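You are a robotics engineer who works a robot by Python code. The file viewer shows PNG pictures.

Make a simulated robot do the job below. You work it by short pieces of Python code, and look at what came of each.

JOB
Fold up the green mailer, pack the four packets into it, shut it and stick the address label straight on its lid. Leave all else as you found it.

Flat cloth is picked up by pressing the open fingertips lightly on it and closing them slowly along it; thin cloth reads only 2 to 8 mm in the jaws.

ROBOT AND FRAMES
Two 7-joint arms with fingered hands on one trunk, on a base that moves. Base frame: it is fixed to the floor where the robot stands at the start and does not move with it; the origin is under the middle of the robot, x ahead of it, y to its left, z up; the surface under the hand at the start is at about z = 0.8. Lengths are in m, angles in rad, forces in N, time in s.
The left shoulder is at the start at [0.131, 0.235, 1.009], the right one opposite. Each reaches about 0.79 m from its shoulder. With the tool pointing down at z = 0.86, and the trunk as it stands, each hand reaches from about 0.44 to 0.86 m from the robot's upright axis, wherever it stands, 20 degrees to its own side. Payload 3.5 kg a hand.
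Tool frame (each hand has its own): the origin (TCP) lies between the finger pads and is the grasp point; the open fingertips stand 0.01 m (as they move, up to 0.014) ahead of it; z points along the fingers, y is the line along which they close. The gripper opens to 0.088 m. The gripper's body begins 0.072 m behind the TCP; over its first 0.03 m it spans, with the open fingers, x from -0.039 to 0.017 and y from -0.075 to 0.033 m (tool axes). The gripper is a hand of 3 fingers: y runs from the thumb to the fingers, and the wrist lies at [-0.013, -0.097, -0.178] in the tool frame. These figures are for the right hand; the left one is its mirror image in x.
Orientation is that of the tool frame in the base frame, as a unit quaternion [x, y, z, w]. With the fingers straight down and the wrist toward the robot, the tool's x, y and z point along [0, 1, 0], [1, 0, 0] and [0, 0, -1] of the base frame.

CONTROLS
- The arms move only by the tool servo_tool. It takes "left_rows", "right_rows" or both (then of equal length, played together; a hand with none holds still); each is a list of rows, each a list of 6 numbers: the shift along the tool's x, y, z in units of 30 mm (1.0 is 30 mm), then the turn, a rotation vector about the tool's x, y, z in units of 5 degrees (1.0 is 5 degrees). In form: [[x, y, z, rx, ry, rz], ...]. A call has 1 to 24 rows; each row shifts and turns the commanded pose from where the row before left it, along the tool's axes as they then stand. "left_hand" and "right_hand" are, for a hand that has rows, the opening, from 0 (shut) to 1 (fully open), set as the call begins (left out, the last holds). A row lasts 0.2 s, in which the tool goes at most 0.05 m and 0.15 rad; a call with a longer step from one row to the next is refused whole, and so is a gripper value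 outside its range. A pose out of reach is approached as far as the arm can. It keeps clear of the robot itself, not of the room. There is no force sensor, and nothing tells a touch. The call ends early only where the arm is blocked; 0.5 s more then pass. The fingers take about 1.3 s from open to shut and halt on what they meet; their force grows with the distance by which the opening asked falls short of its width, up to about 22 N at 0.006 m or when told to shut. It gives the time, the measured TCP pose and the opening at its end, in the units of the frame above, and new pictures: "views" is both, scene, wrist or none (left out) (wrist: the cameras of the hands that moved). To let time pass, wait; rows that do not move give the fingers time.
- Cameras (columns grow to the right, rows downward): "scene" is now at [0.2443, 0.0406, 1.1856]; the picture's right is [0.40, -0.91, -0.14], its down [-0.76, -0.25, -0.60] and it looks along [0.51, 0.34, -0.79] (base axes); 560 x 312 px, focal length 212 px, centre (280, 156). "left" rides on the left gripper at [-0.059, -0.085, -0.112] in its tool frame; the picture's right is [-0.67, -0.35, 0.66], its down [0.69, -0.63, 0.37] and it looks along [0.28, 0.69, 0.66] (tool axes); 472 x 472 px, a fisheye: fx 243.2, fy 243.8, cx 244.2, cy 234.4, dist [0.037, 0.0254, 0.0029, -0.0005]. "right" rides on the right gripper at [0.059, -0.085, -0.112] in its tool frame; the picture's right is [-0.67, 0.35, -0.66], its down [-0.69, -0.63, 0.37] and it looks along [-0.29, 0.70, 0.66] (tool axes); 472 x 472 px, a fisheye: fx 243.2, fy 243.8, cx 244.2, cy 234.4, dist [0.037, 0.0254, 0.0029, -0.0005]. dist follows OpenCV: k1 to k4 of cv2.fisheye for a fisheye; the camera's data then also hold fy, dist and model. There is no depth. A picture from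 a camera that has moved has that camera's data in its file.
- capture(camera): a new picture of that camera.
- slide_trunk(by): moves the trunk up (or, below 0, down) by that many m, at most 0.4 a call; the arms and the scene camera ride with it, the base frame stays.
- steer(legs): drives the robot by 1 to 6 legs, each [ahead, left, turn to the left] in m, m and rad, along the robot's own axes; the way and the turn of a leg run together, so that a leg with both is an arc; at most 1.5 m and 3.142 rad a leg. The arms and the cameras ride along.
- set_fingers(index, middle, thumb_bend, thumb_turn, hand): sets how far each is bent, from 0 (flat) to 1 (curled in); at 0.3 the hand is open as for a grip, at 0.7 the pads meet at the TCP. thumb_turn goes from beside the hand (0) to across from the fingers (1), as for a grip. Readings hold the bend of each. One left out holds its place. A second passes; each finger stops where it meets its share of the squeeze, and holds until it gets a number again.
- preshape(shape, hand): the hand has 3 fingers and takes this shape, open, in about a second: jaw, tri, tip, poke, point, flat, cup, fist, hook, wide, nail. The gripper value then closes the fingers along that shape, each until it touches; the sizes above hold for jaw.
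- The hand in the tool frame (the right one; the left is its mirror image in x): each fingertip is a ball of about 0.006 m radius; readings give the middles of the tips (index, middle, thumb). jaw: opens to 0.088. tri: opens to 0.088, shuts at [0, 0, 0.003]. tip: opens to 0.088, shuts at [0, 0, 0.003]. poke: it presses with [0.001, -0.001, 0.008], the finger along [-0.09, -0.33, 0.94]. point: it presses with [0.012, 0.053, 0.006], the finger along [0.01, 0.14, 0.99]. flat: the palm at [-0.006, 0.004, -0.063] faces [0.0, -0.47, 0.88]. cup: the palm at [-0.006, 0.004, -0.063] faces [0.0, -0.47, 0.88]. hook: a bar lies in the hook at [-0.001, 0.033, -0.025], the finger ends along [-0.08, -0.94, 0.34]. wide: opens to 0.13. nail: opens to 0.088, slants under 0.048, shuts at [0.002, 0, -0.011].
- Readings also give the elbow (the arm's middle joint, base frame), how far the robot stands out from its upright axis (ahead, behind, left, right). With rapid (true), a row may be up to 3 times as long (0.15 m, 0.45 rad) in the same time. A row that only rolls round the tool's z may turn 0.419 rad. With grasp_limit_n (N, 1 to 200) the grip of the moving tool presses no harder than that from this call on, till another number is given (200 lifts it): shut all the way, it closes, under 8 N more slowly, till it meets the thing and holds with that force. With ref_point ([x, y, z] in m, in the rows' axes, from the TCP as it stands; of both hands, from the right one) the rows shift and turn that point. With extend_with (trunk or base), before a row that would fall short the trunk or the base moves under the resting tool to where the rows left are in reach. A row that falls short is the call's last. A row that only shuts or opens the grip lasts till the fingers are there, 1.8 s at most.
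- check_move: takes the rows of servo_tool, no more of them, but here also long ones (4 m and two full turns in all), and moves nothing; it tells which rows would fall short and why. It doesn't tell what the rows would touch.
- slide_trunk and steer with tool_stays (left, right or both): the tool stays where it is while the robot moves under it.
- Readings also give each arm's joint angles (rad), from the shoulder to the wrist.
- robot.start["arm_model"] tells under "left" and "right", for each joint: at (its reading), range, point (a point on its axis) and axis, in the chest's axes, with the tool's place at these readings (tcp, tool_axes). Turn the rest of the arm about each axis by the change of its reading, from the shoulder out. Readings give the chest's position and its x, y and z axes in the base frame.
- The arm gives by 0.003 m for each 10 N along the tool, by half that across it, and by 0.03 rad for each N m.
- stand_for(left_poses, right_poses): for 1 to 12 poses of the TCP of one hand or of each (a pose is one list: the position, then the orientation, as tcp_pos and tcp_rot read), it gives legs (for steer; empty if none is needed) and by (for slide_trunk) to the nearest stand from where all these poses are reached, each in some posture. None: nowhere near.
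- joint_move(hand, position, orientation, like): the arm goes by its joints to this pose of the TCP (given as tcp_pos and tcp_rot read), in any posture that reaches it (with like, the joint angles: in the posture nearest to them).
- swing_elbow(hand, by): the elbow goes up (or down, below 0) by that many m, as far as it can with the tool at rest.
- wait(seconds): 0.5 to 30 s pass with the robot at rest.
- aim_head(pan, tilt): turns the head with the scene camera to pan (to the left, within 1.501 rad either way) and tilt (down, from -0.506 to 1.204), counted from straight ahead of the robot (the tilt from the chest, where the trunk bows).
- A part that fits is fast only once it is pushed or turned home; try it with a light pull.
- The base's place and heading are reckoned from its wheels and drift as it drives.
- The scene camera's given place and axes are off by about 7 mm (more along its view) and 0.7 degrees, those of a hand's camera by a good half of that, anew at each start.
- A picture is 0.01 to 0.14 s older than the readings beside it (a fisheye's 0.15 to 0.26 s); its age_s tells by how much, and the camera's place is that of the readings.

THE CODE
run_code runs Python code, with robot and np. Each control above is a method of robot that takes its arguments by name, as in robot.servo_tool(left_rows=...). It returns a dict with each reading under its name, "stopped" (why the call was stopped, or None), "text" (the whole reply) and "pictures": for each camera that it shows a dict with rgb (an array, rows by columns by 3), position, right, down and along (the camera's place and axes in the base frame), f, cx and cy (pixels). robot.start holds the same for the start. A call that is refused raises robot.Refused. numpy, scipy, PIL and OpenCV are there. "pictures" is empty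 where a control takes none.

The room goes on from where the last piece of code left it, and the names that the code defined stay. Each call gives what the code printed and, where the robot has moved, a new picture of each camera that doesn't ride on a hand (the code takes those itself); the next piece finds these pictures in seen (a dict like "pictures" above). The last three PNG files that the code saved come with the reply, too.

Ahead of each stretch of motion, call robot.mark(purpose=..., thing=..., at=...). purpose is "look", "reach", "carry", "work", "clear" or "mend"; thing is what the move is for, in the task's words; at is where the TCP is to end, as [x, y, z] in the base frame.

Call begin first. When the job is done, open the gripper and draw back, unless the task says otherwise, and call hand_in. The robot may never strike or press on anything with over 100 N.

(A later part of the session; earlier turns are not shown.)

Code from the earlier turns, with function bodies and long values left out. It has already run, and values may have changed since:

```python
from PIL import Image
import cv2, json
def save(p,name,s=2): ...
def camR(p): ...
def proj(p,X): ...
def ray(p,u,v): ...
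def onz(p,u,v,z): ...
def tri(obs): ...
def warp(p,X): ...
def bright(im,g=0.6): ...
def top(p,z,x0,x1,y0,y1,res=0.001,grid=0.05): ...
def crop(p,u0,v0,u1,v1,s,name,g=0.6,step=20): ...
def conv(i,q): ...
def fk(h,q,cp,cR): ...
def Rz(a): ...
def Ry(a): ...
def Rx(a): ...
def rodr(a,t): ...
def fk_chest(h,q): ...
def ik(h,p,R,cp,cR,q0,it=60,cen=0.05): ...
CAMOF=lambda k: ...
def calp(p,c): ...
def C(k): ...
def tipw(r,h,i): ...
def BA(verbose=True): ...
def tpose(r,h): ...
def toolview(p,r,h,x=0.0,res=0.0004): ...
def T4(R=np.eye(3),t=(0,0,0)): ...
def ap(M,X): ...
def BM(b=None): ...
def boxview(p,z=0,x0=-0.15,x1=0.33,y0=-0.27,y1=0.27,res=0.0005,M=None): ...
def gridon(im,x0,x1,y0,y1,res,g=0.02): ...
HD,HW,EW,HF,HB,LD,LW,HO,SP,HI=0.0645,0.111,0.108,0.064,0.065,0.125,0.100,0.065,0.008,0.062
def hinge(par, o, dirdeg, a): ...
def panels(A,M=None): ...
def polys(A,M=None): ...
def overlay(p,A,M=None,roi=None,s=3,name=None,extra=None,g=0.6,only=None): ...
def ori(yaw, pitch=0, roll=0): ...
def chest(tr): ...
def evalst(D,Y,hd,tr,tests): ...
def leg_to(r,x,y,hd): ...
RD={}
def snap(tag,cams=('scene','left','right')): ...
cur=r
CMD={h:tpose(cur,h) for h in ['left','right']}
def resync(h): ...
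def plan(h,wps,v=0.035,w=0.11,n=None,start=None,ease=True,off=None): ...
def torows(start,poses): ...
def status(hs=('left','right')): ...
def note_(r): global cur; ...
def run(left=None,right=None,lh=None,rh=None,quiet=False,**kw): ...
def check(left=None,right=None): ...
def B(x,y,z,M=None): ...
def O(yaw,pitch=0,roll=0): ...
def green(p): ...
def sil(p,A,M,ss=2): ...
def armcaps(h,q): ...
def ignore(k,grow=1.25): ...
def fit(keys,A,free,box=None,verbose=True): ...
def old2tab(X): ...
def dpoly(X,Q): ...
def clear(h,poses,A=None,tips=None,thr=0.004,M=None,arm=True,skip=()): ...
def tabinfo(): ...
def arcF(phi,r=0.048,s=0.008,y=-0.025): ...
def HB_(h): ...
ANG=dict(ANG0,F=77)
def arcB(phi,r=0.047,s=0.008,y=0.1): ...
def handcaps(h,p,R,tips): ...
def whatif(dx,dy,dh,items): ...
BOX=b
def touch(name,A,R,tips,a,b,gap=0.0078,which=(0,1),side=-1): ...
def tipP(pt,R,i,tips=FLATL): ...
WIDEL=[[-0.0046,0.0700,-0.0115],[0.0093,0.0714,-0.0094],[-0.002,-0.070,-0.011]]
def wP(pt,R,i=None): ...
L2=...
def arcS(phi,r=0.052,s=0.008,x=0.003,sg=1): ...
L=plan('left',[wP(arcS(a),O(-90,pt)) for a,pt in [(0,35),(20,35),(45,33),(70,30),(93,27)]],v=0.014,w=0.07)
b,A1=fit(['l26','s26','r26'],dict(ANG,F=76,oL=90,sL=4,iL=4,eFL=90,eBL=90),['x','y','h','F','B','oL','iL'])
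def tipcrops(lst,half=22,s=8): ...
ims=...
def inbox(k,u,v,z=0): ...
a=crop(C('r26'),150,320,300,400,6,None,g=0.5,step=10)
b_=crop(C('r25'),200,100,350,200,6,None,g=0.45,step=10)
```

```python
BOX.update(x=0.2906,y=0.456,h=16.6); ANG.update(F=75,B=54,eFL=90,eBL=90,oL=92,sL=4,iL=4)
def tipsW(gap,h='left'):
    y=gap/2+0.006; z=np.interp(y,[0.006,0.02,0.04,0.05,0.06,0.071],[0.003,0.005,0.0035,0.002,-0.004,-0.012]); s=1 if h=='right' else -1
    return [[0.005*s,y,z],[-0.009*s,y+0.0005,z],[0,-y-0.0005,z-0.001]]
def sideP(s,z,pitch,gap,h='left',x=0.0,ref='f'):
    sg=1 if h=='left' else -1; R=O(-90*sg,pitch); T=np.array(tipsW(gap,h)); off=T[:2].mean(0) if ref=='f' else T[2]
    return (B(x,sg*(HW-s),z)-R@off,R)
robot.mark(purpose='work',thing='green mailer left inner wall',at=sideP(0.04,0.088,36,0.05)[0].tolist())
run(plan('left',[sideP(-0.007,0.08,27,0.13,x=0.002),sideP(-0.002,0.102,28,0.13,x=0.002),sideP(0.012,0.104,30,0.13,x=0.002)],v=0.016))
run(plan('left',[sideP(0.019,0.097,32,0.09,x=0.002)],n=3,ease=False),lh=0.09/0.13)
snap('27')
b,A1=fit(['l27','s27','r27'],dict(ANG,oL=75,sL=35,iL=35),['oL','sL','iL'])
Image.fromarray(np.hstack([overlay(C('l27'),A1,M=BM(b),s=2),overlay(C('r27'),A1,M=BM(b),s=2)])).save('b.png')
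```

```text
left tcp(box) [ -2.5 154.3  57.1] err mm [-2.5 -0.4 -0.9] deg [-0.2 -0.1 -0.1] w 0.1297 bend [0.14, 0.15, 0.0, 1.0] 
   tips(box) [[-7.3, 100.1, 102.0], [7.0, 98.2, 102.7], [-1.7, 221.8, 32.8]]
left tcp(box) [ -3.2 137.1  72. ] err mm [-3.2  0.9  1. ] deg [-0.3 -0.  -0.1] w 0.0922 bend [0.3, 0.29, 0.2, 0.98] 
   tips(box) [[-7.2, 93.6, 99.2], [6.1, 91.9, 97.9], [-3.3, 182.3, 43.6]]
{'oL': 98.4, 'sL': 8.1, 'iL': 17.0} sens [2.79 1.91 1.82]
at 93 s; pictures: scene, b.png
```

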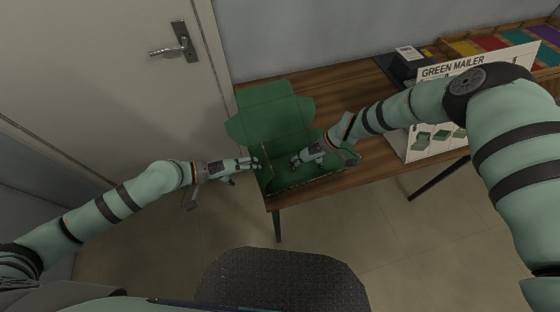

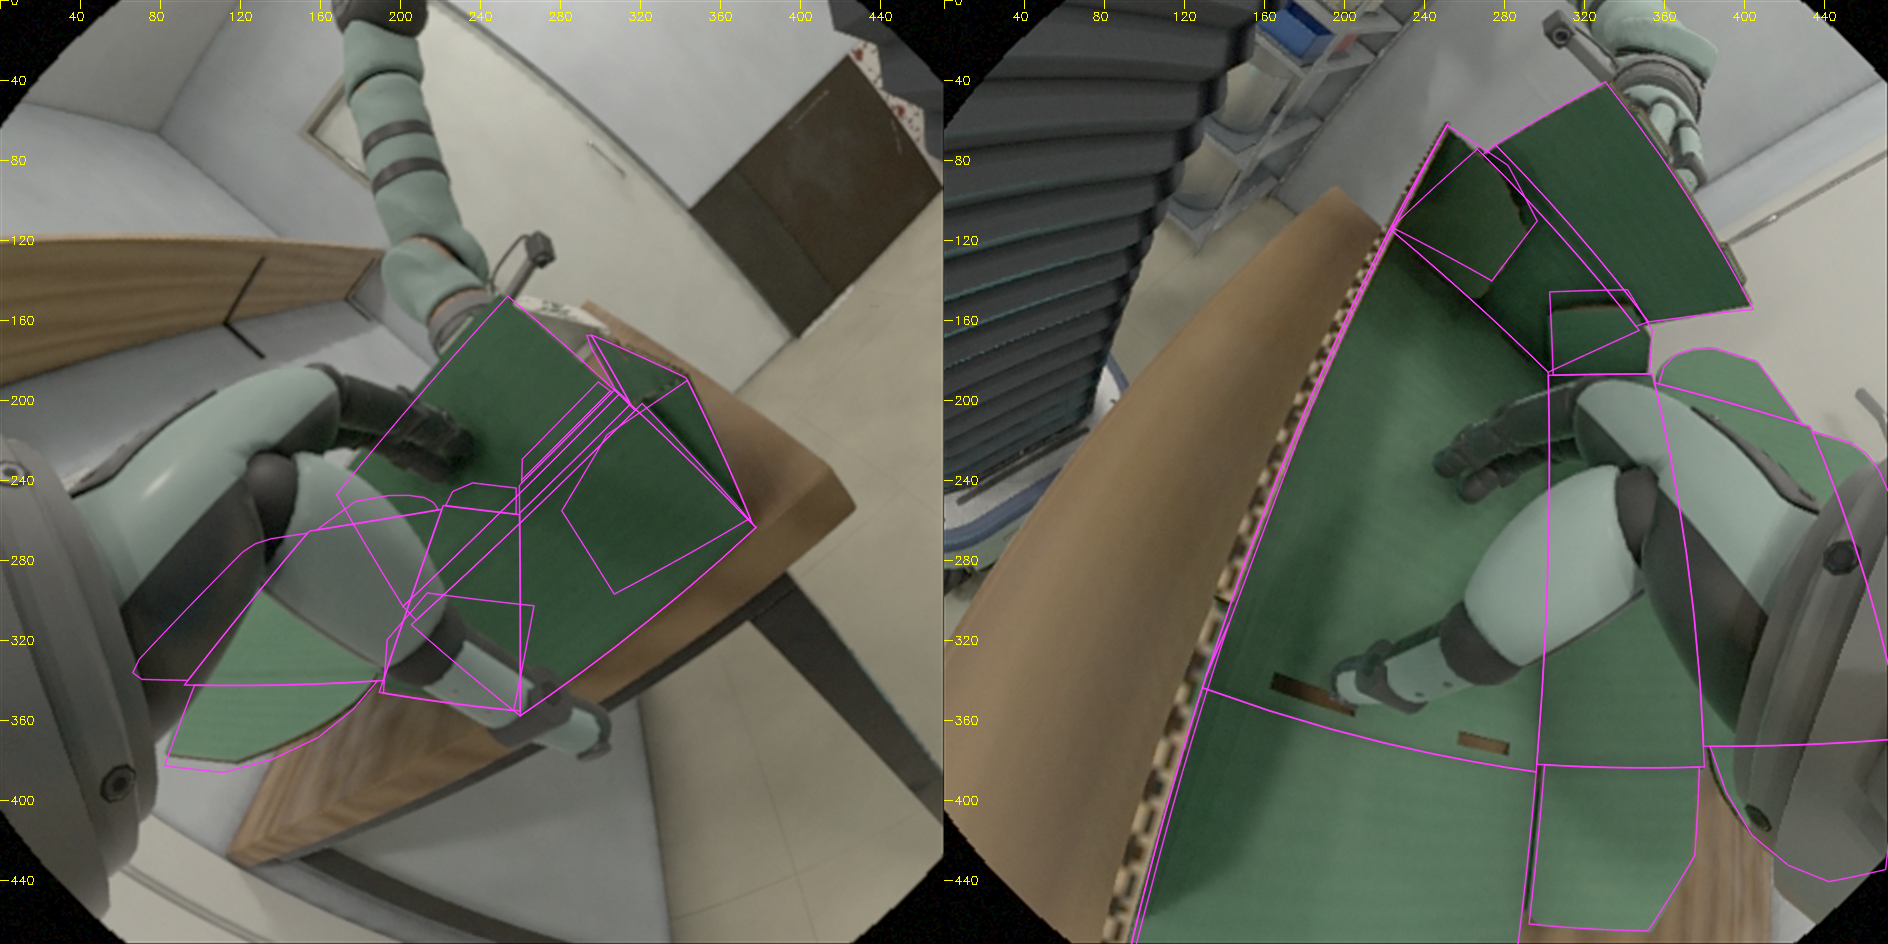

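```python
run(plan('left',[sideP(0.031,0.102,32,0.056,x=0.003),sideP(0.043,0.096,33,0.056,x=0.003),sideP(0.047,0.087,33,0.056,x=0.003)],v=0.01),lh=0.056/0.13)
snap('28')
b,A1=fit(['l28','s28','r28'],dict(ANG,oL=90,sL=35,iL=40),['oL','sL','iL','F','B'])
Image.fromarray(np.hstack([overlay(C('l28'),A1,M=BM(b),s=2),overlay(C('r28'),A1,M=BM(b),s=2)])).save('b.png')
crop(C('r28'),220,50,400,220,6,'a.png',g=0.45);
```

```text
left tcp(box) [-1.7 95.6 73. ] err mm [-2.7  0.7  1.3] deg [-0.  -0.3 -0.1] w 0.058 bend [0.44, 0.42, 0.45, 0.99] 
   tips(box) [[-7.2, 64.1, 88.6], [7.2, 62.9, 90.3], [-2.6, 123.9, 51.6]]
{'oL': 109.6, 'sL': 23.9, 'iL': 16.1, 'F': 66.5, 'B': 52.6} sens [ 4.25  2.84  2.74 13.77  4.79]
at 95 s; pictures: scene, b.png, a.png
```

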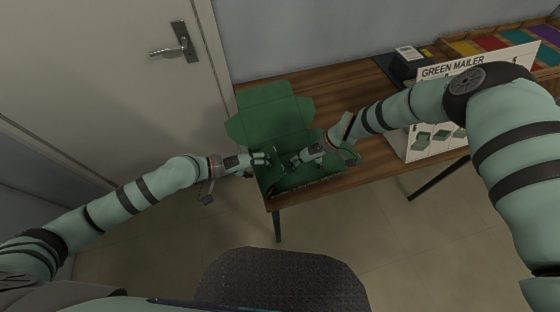

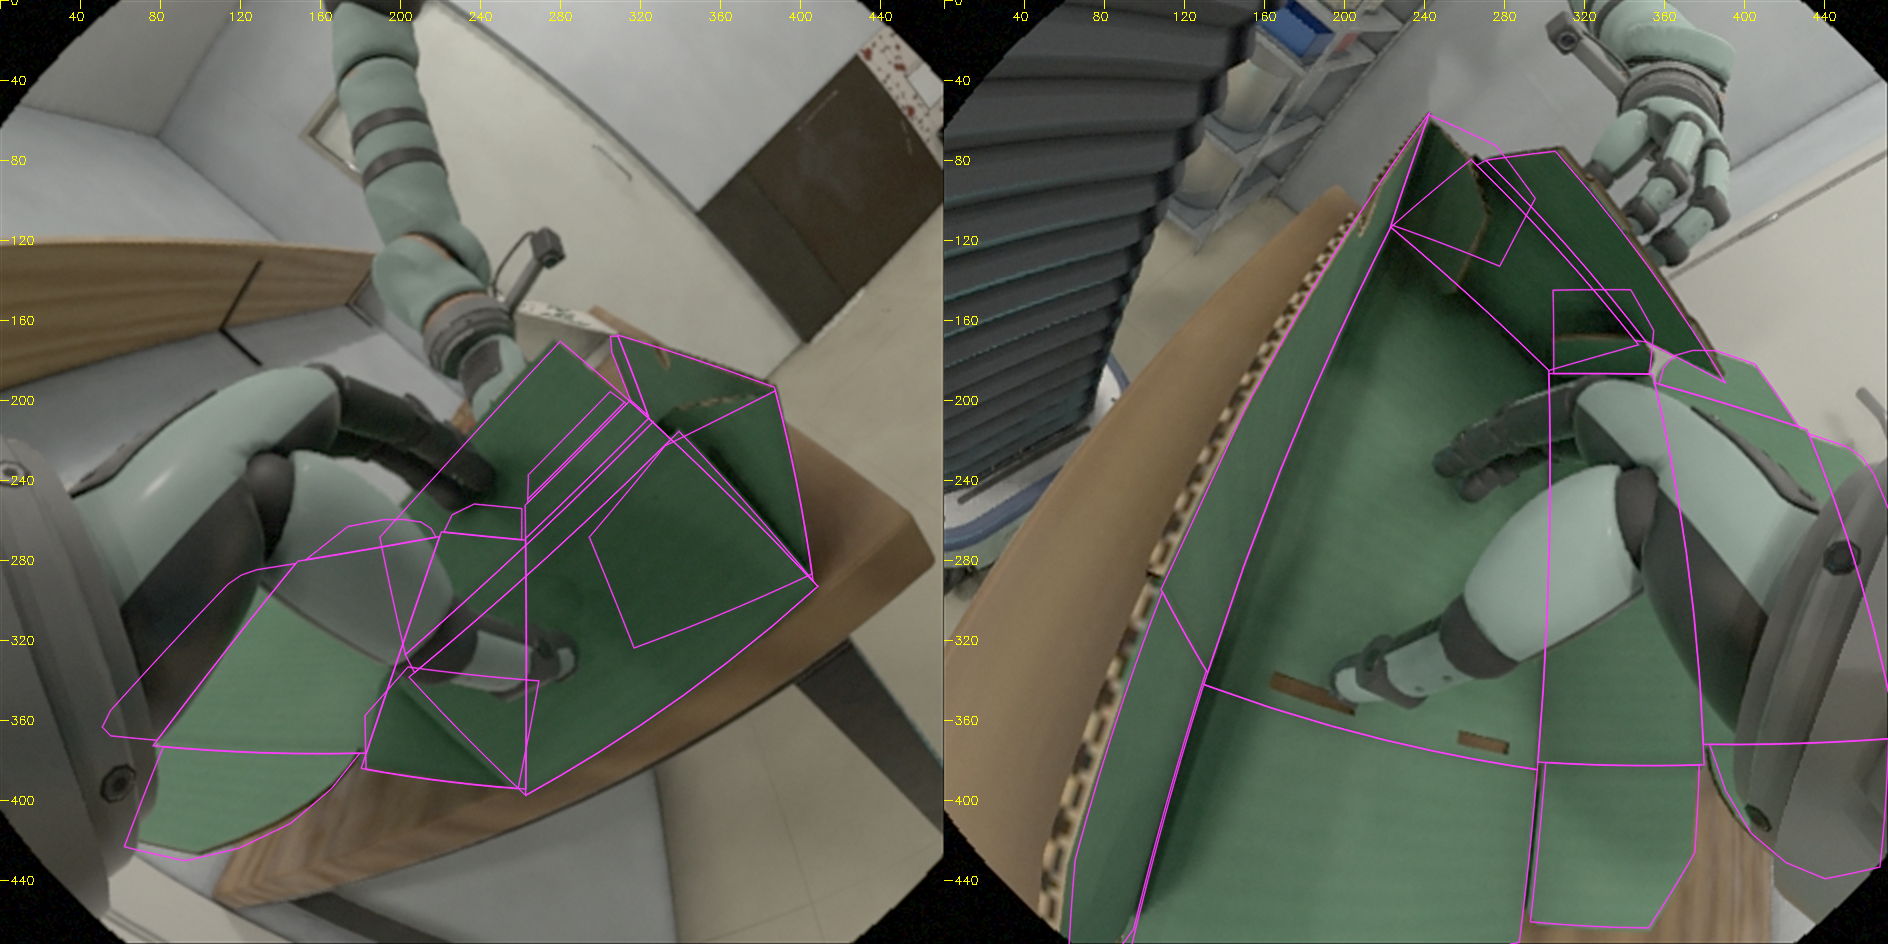

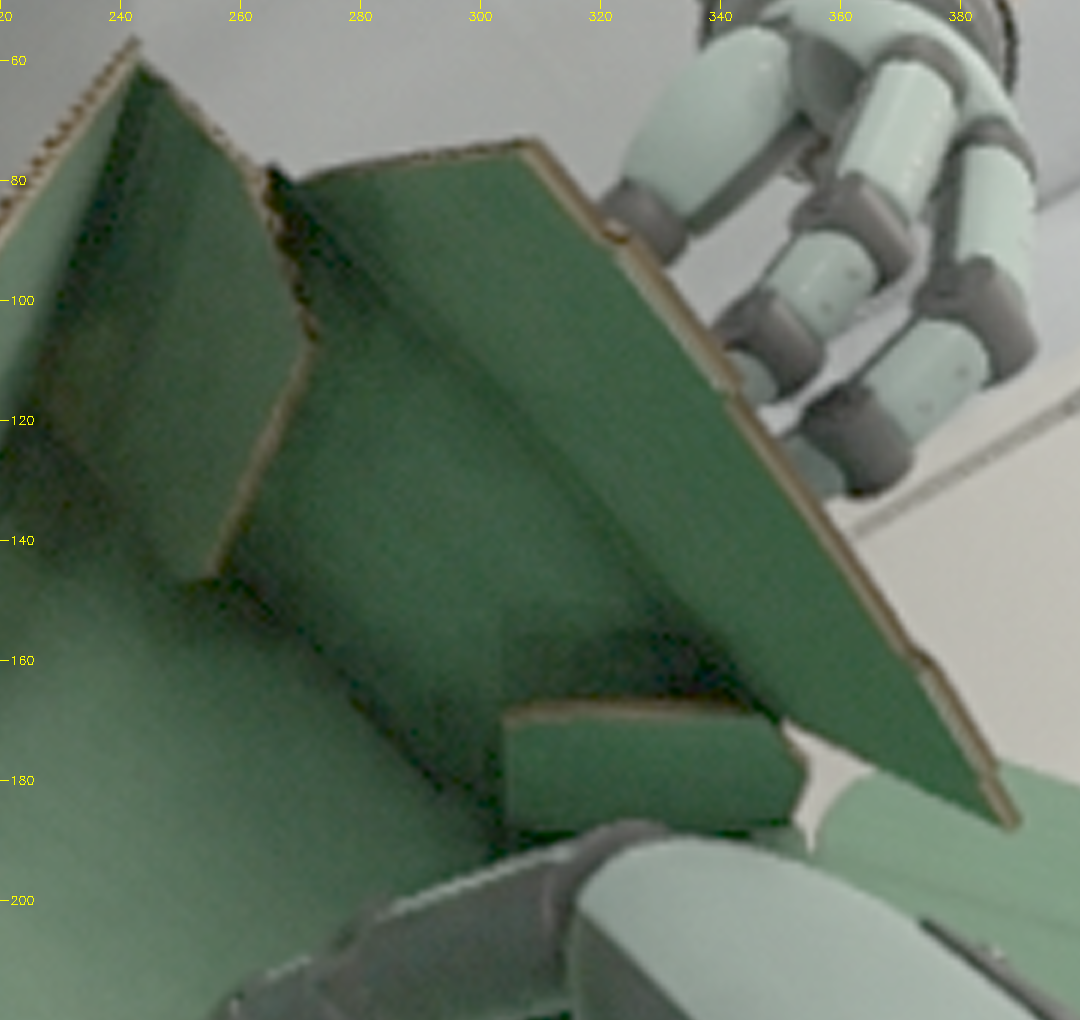

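```python
robot.mark(purpose='mend',thing='green mailer left inner wall',at=sideP(0.043,0.096,33,0.064)[0].tolist())
run(plan('left',[sideP(0.034,0.105,34,0.064,x=0.003),sideP(0.026,0.118,35,0.064,x=0.003),sideP(0.037,0.108,34,0.064,x=0.003),sideP(0.043,0.096,33,0.064,x=0.003)],v=0.011),lh=0.064/0.13)
snap('29')
b,A1=fit(['l29','s29','r29'],dict(ANG,oL=88,sL=35,iL=35,F=67),['oL','sL','iL','F','B'])
Image.fromarray(np.hstack([overlay(C('l29'),A1,M=BM(b),s=2),overlay(C('r29'),A1,M=BM(b),s=2)])).save('b.png')
crop(C('r29'),220,50,400,220,5,'a.png',g=0.45);
```

```text
left tcp(box) [ -1.6 102.5  80.4] err mm [-2.6  0.5  2.2] deg [-0.2 -0.  -0.2] w 0.0644 bend [0.41, 0.4, 0.41, 0.99] 
   tips(box) [[-6.5, 69.3, 98.7], [8.3, 68.5, 99.8], [-2.0, 133.9, 57.2]]
{'oL': 104.0, 'sL': 22.1, 'iL': 16.5, 'F': 62.4, 'B': 52.3} sens [ 3.91  2.67  2.53 12.86  5.66]
at 97 s; pictures: scene, b.png, a.png
```

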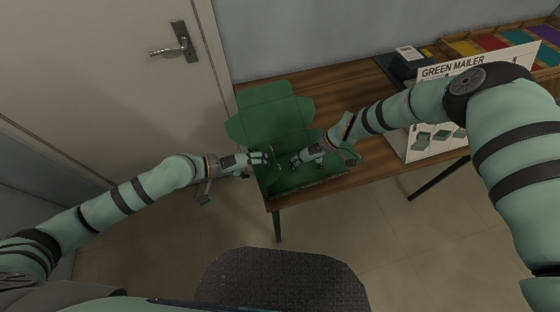

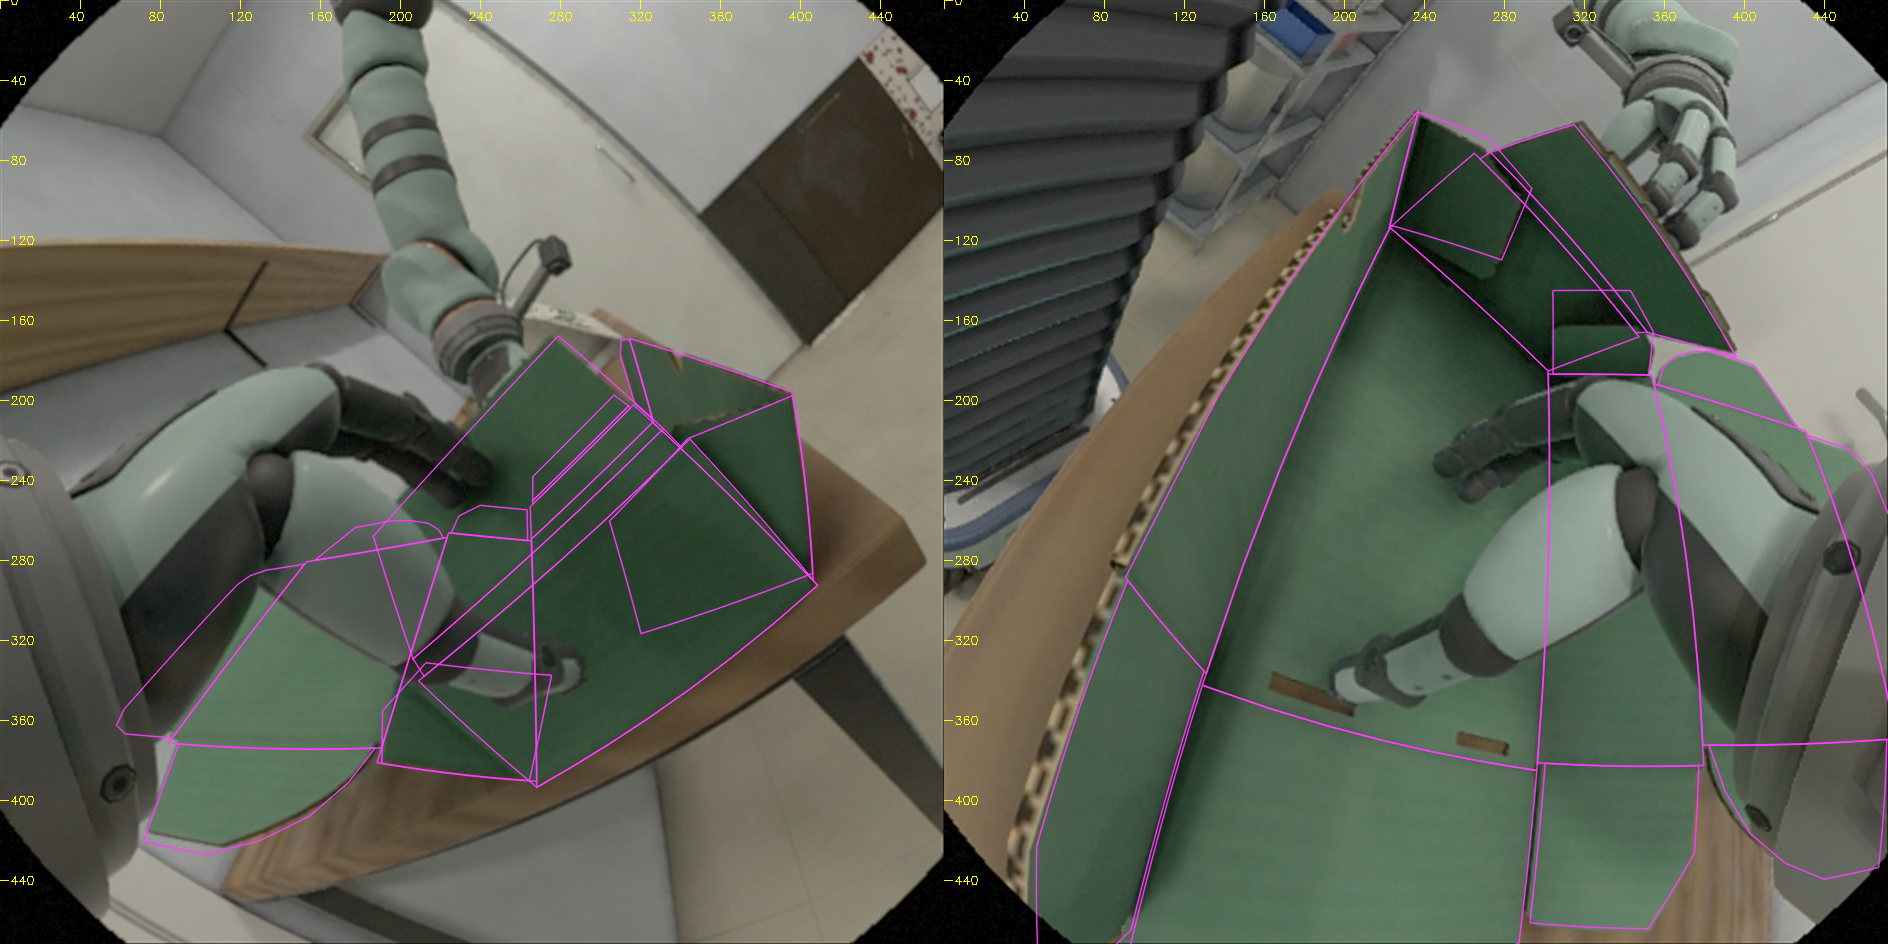

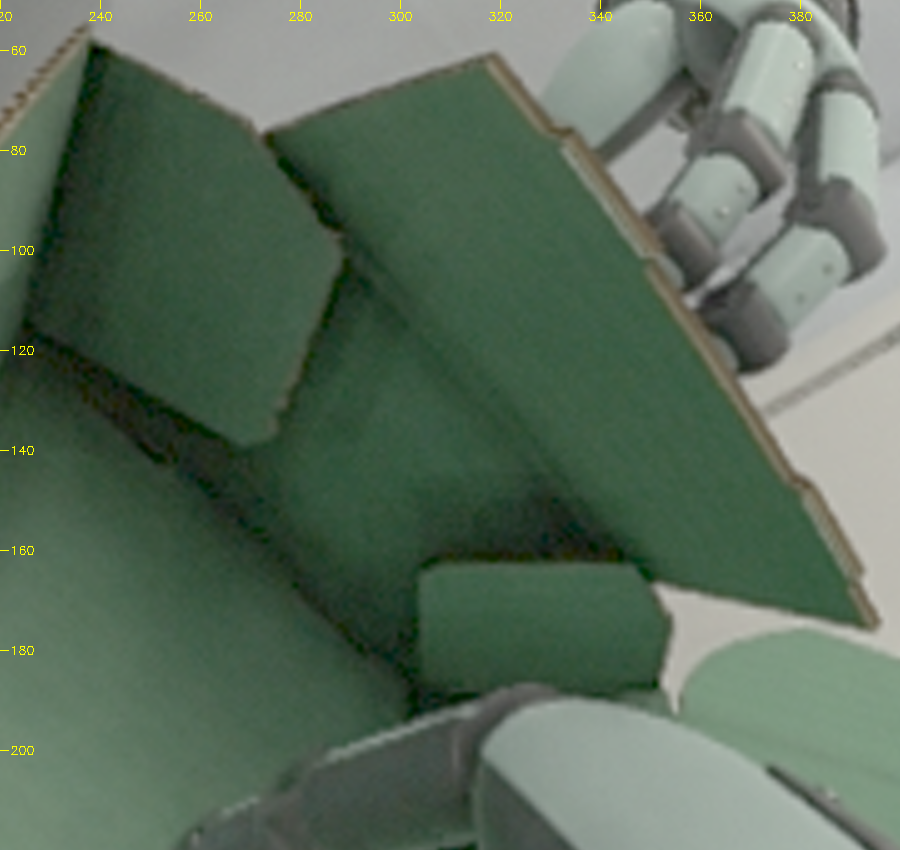

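```python
def grip(fs,fz,ts,tz,h='left',x=0.003):
    d=np.hypot(fs-ts,fz-tz); return sideP(fs,fz,np.degrees(np.arctan2(fz-tz,fs-ts)),d-0.0125,h,x),d-0.0125
W=[sideP(0.033,0.116,42,0.088,x=0.003),sideP(0.038,0.128,50,0.088,x=0.003),sideP(0.048,0.128,52,0.088,x=0.003),sideP(0.061,0.112,43,0.088,x=0.003),sideP(0.069,0.096,35,0.088,x=0.003)]
for p,R in W: print((ap(np.linalg.inv(BM()),p+R@np.array(tipsW(0.088)[2]))*1000).round(1))
L=plan('left',W,v=0.011,w=0.07); clear('left',L,None,tips=tipsW(0.088)); check(L)
run(L,lh=0.088/0.13)
snap('30')
b,A1=fit(['l30','s30','r30'],dict(ANG,oL=86,sL=38,iL=38,F=62,B=52),['oL','sL','iL','F','B'])
Image.fromarray(np.hstack([overlay(C('l30'),A1,M=BM(b),s=2),overlay(C('r30'),A1,M=BM(b),s=2)])).save('b.png')
crop(C('r30'),220,50,400,220,5,'a.png',g=0.45);
```

```text
[  1.  153.5  49.3]
[  1.  138.5  51.5]
[  1.  125.8  49.2]
[  1.  124.4  44. ]
[  1.  125.1  39. ]
left n 12 joint margin 0.60 ikerr 0.0000 {}
left every row is in reach
left fingertips at the last pose, as now bent (base frame): [[0.269, 0.504, 0.891], [0.282, 0.507, 0.892], [0.255, 0.567, 0.848]]
left tcp(box) [-3.1 85.5 69.9] err mm [-4.1  1.2  1.1] deg [-0.5 -0.4 -0.2] w 0.0885 bend [0.29, 0.29, 0.3, 0.97] 
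   tips(box) [[-9.0, 44.0, 98.0], [6.8, 42.4, 97.1], [-2.9, 126.3, 40.2]]
{'oL': 103.3, 'sL': 31.3, 'iL': 23.6, 'F': 62.7, 'B': 52.9} sens [ 4.37  3.35  3.25 13.1   4.93]
at 100 s; pictures: scene, b.png, a.png
```

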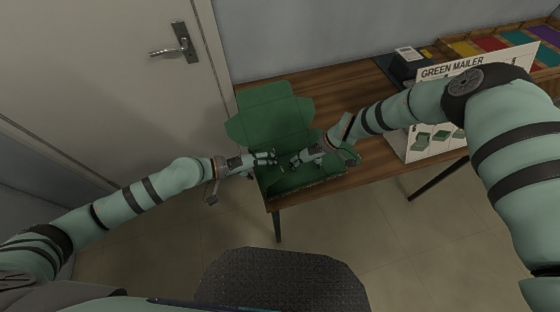

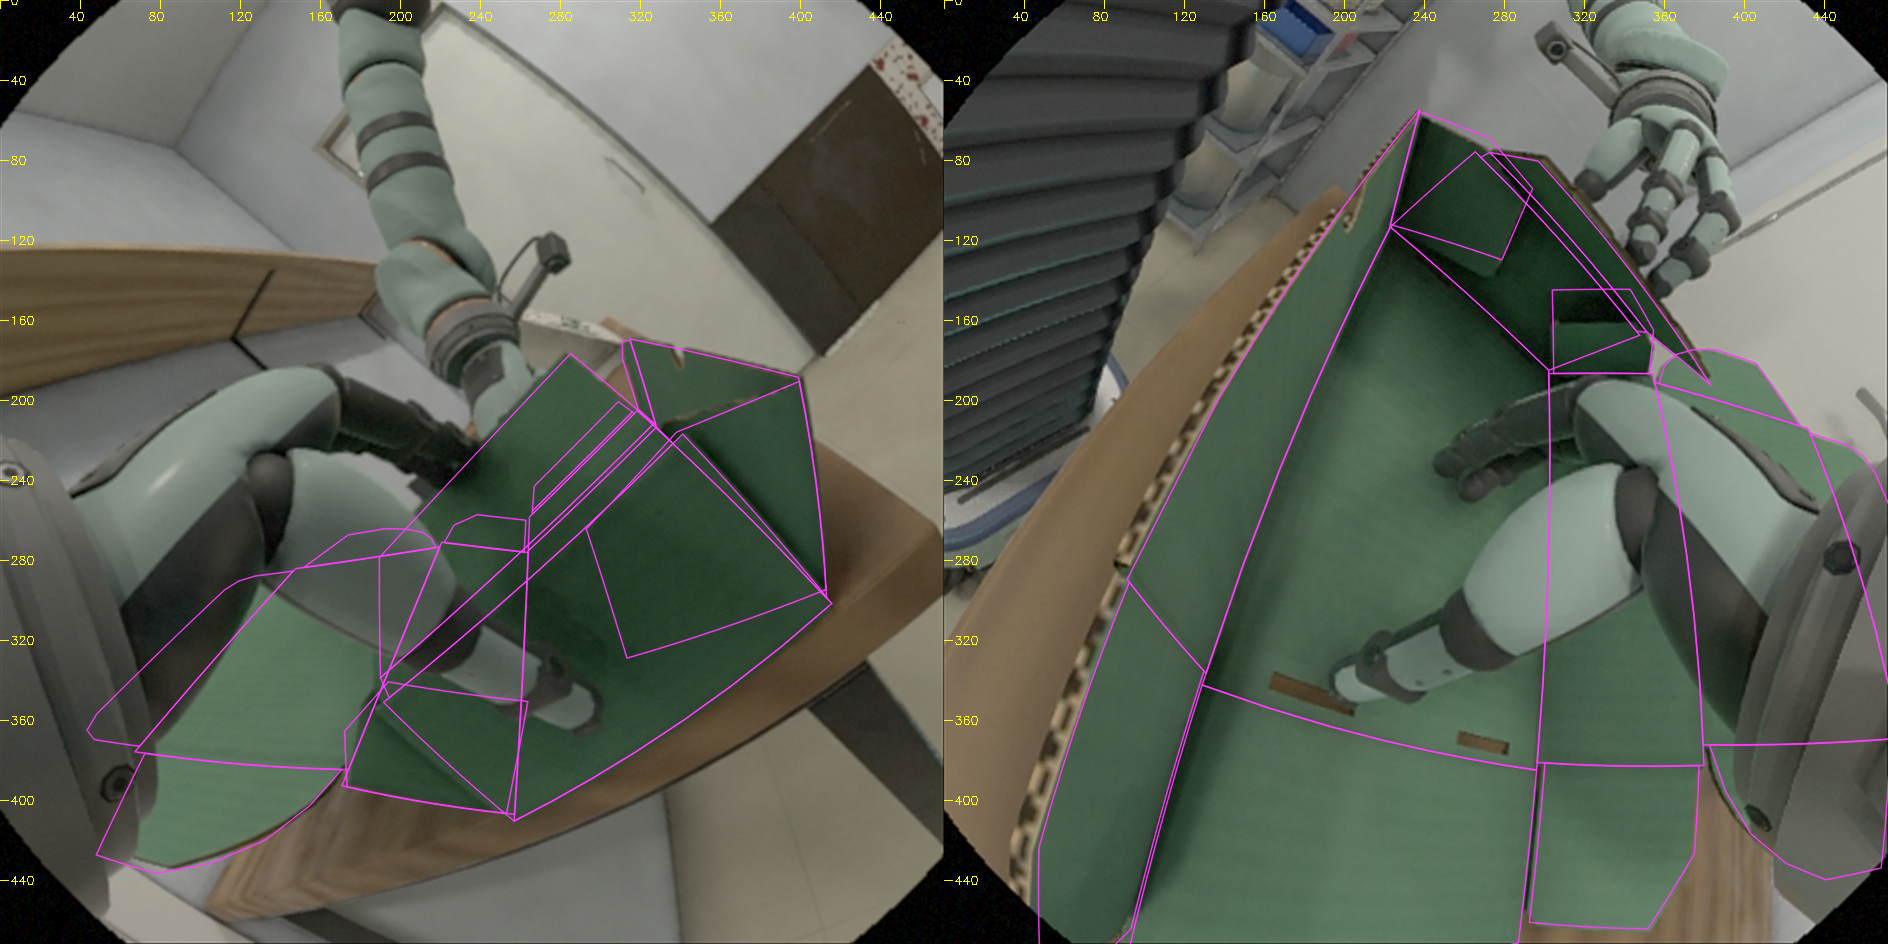

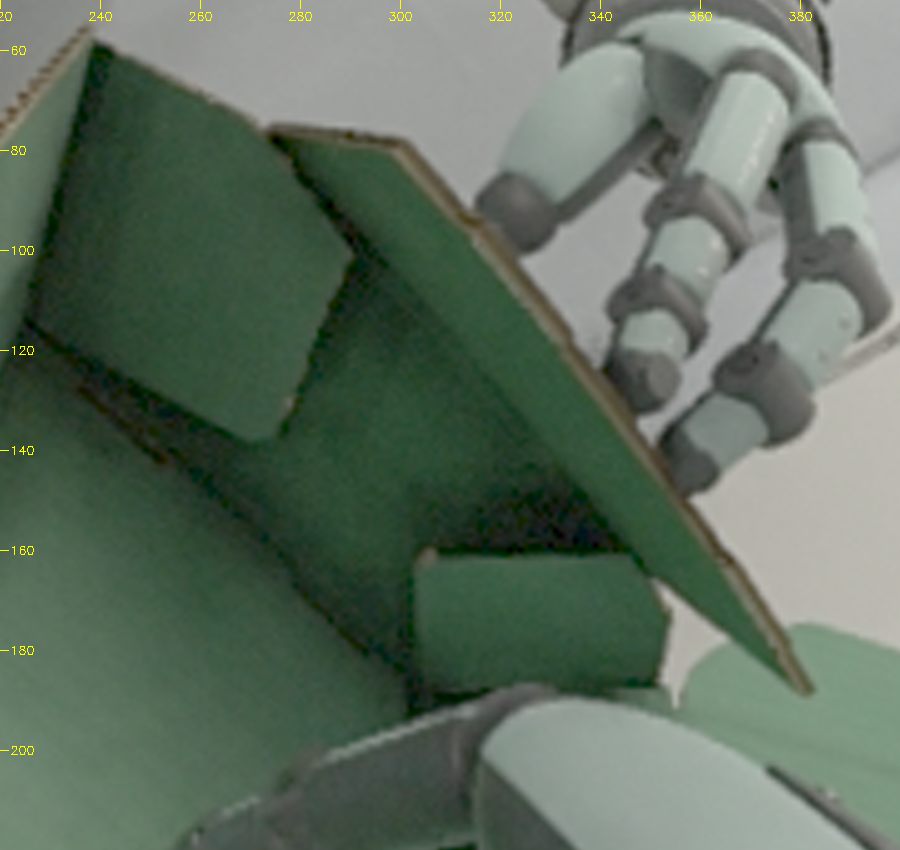

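```python
run(plan('left',[sideP(0.062,0.088,36,0.068,x=0.004),sideP(0.051,0.086,36,0.068,x=0.004)],v=0.007),lh=0.068/0.13)
snap('31')
b,A1=fit(['l31','s31','r31'],dict(ANG,oL=94,sL=40,iL=35,F=62,B=52),['oL','sL','iL','F','B'])
Image.fromarray(np.hstack([overlay(C('l31'),A1,M=BM(b),s=2),overlay(C('r31'),A1,M=BM(b),s=2)])).save('b.png')
crop(C('r31'),220,50,400,220,5,'a.png',g=0.45);
```

```text
left tcp(box) [-0.4 97.  68.2] err mm [-2.4  2.3  3. ] deg [-0.1 -0.1 -0.1] w 0.0329 bend [0.54, 0.52, 0.6, 1.0] 
   tips(box) [[-5.4, 76.6, 78.3], [8.8, 74.6, 81.0], [-1.6, 107.2, 60.3]]
{'oL': 112.6, 'sL': 19.6, 'iL': 31.6, 'F': 62.5, 'B': 54.2} sens [ 1.33  1.04  1.08 12.7   4.66]
at 101 s; pictures: scene, b.png, a.png
```

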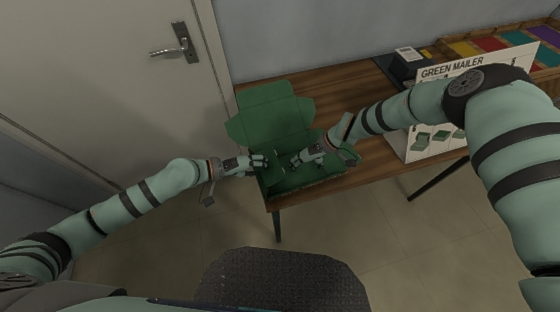

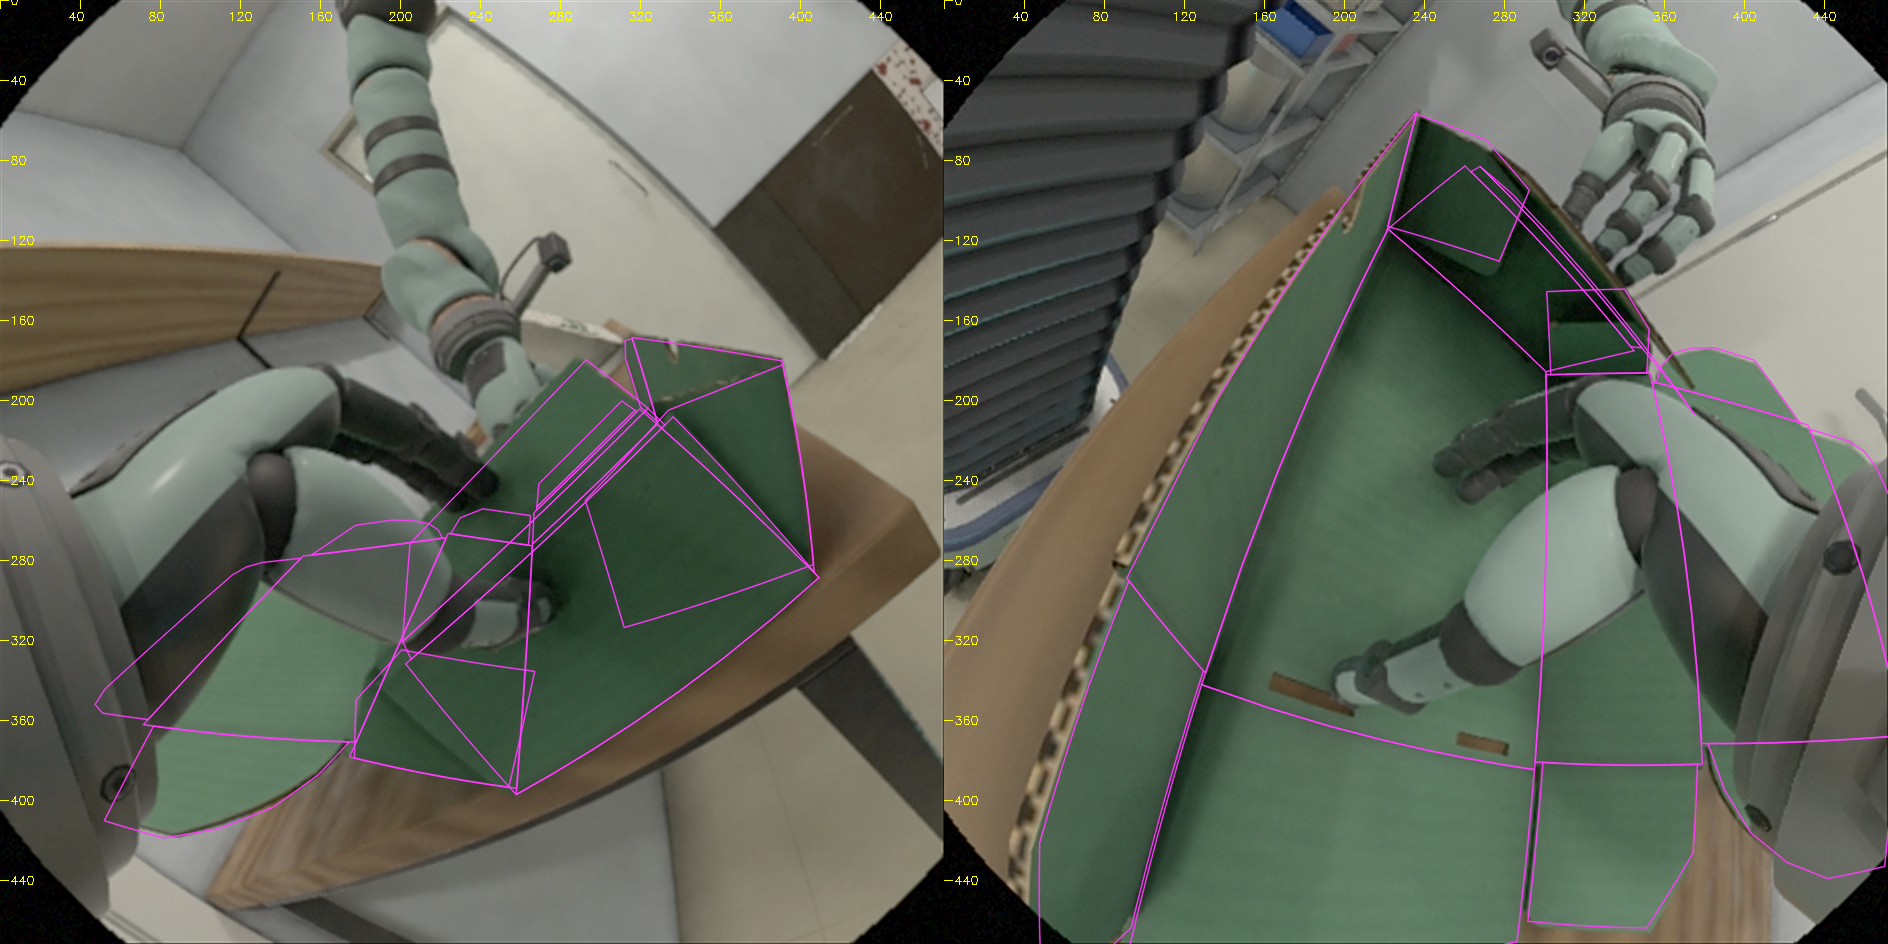

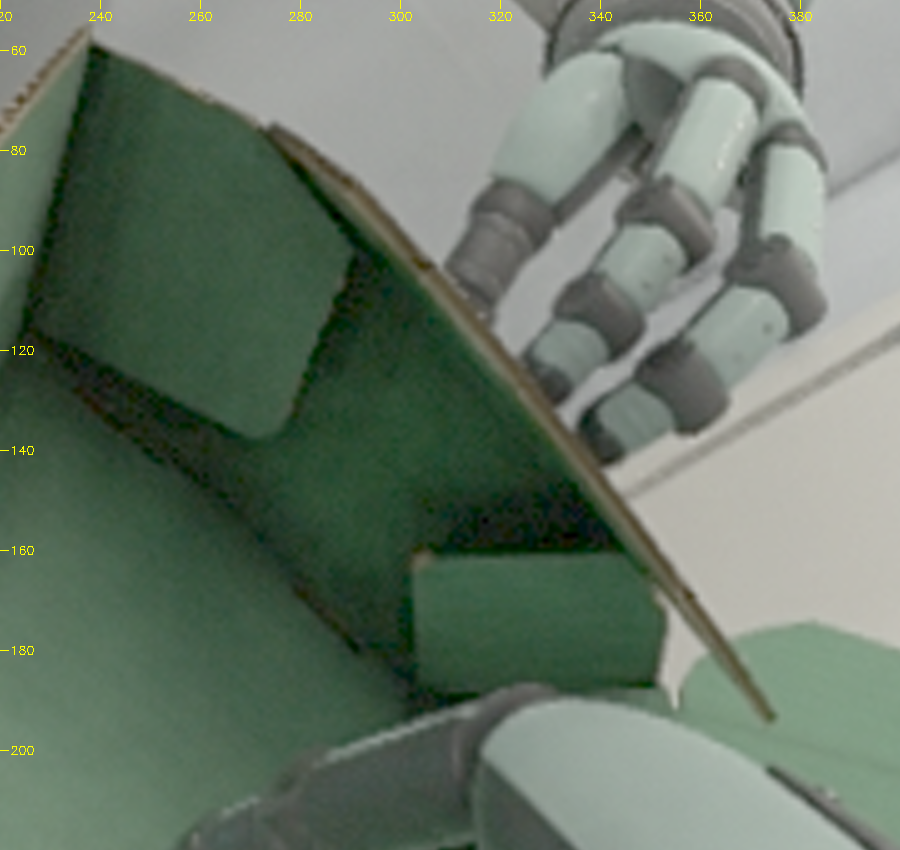

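```python
p,R=CMD['left']
W=[(p+BM()[:3,:3]@[0,0.018,0.012],R),sideP(0.005,0.112,32,0.10,x=0.0),sideP(-0.04,0.108,28,0.13,x=-0.005),sideP(-0.068,0.095,25,0.13,x=-0.015)]
L=plan('left',W,v=0.016,w=0.07)
robot.mark(purpose='mend',thing='green mailer left side wall',at=L[-1][0].tolist())
run(L,lh=1.0)
snap('32')
b,A1=fit(['l32','s32','r32'],dict(ANG,oL=56,sL=18,iL=14,F=62,B=52,eFL=85,eBL=85),['oL','sL','iL','F','B','eFL','eBL'])
Image.fromarray(np.hstack([overlay(C('l32'),A1,M=BM(b),s=2),overlay(C('r32'),A1,M=BM(b),s=2)])).save('b.png')
```

```text
left tcp(box) [-19.9 239.3  54. ] err mm [-2.9  0.7 -0. ] deg [-0.1 -0.2  0.2] w 0.129 bend [0.12, 0.15, 0.0, 1.0] 
   tips(box) [[-24.4, 180.4, 94.5], [-11.7, 180.0, 94.5], [-20.2, 309.0, 36.1]]
{'oL': 32.6, 'sL': 34.0, 'iL': 1.1, 'F': 62.6, 'B': 53.7, 'eFL': 86.0, 'eBL': 82.3} sens [ 2.28  0.92  0.74 12.59  4.01  0.13  0.43]
at 105 s; pictures: scene, b.png
```

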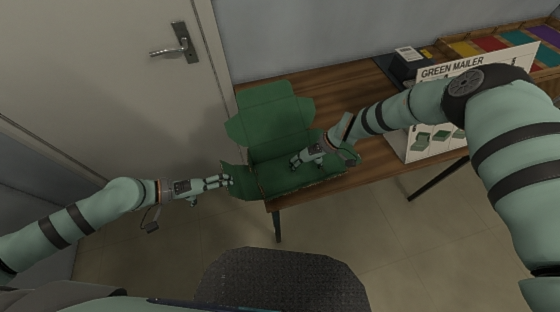

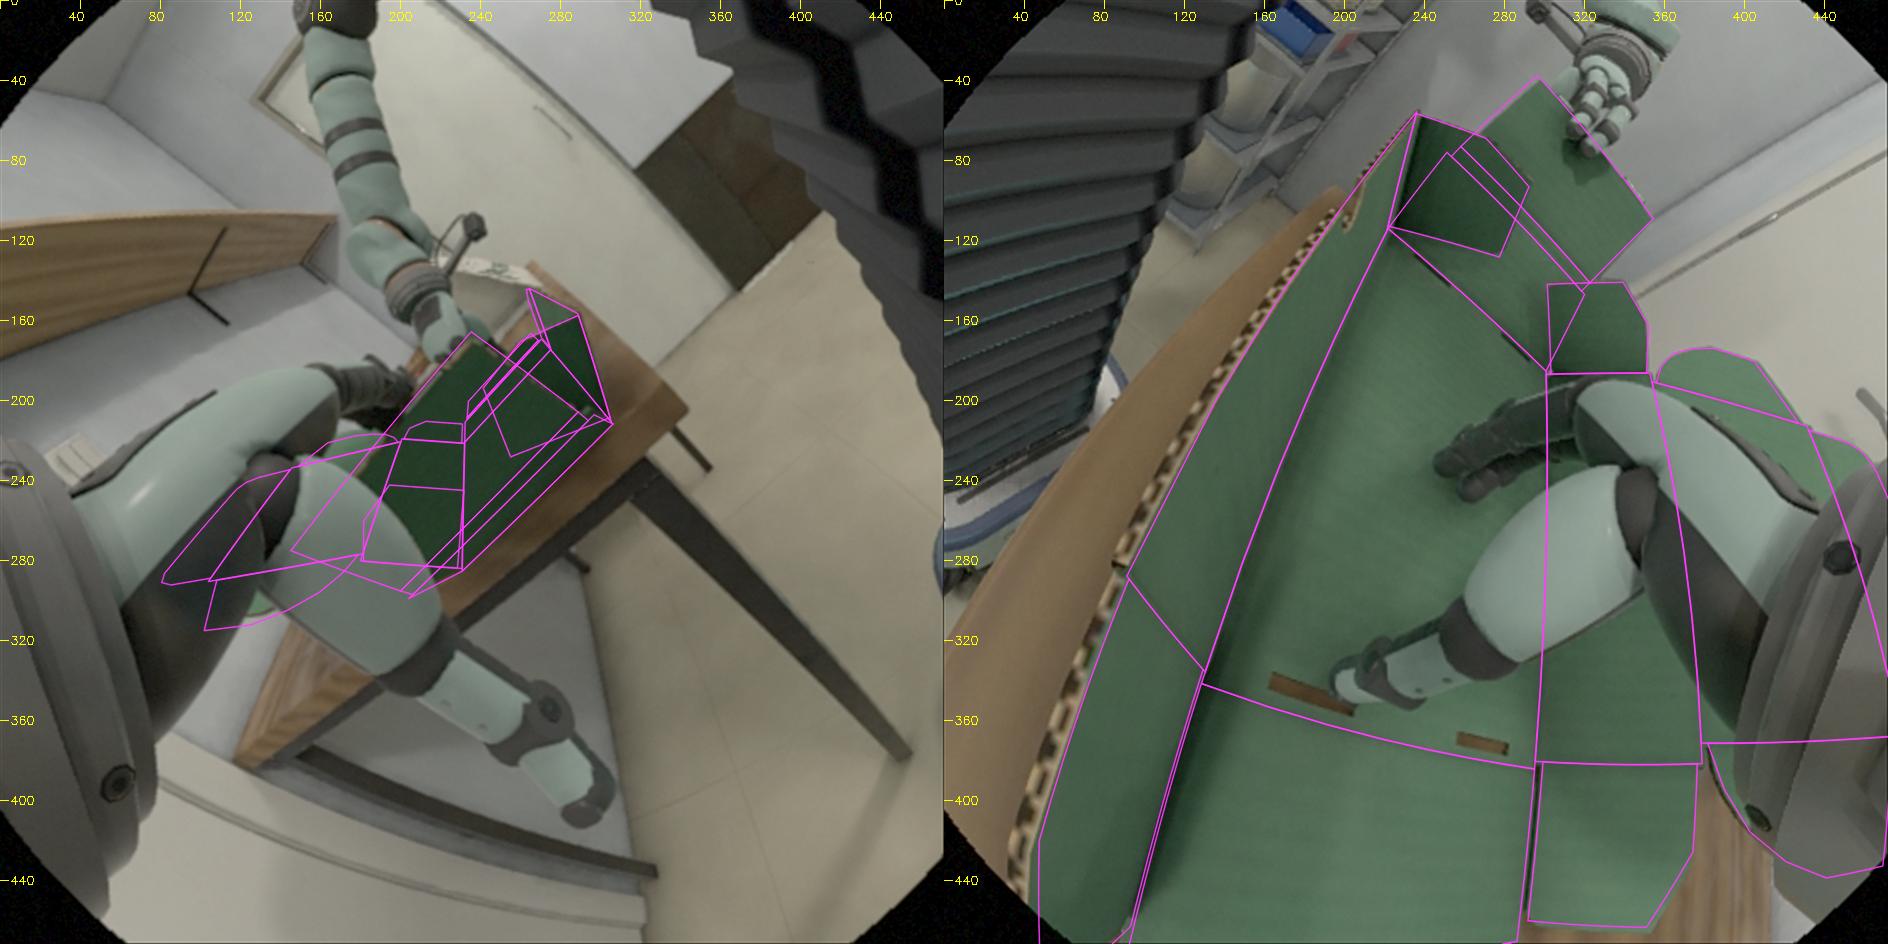

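```python
W=[sideP(-0.045,0.112,36,0.105,x=-0.005),sideP(-0.015,0.123,48,0.088,x=0.002),sideP(0.025,0.125,50,0.088,x=0.003),sideP(0.049,0.122,50,0.088,x=0.003),sideP(0.061,0.106,41,0.088,x=0.003),sideP(0.068,0.09,33,0.088,x=0.003)]
L=plan('left',W,v=0.014,w=0.07); clear('left',L,None,tips=tipsW(0.088))
robot.mark(purpose='work',thing='green mailer left inner wall',at=L[-1][0].tolist())
run(L,lh=0.088/0.13)
snap('33')
b,A1=fit(['l33','s33','r33'],dict(ANG,oL=83,sL=42,iL=35,F=62,B=53,eFL=86,eBL=84),['oL','sL','iL','F','B'])
Image.fromarray(np.hstack([overlay(C('l33'),A1,M=BM(b),s=2),overlay(C('r33'),A1,M=BM(b),s=2)])).save('b.png')
crop(C('r33'),220,50,400,220,5,'a.png',g=0.45);
```

```text
left n 17 joint margin 0.50 ikerr 0.0000 {}
left tcp(box) [-2.3 87.3 65. ] err mm [-3.3  1.1  0.7] deg [ 0.3 -0.3  0.1] w 0.0909 bend [0.29, 0.3, 0.38, 0.97] 
   tips(box) [[-7.1, 43.9, 90.3], [6.9, 43.5, 89.2], [-2.0, 129.3, 36.5]]
{'oL': 72.7, 'sL': 5.9, 'iL': 65.6, 'F': 62.7, 'B': 54.8} sens [ 1.71  1.46  1.47 13.08  4.73]
at 109 s; pictures: scene, b.png, a.png
```

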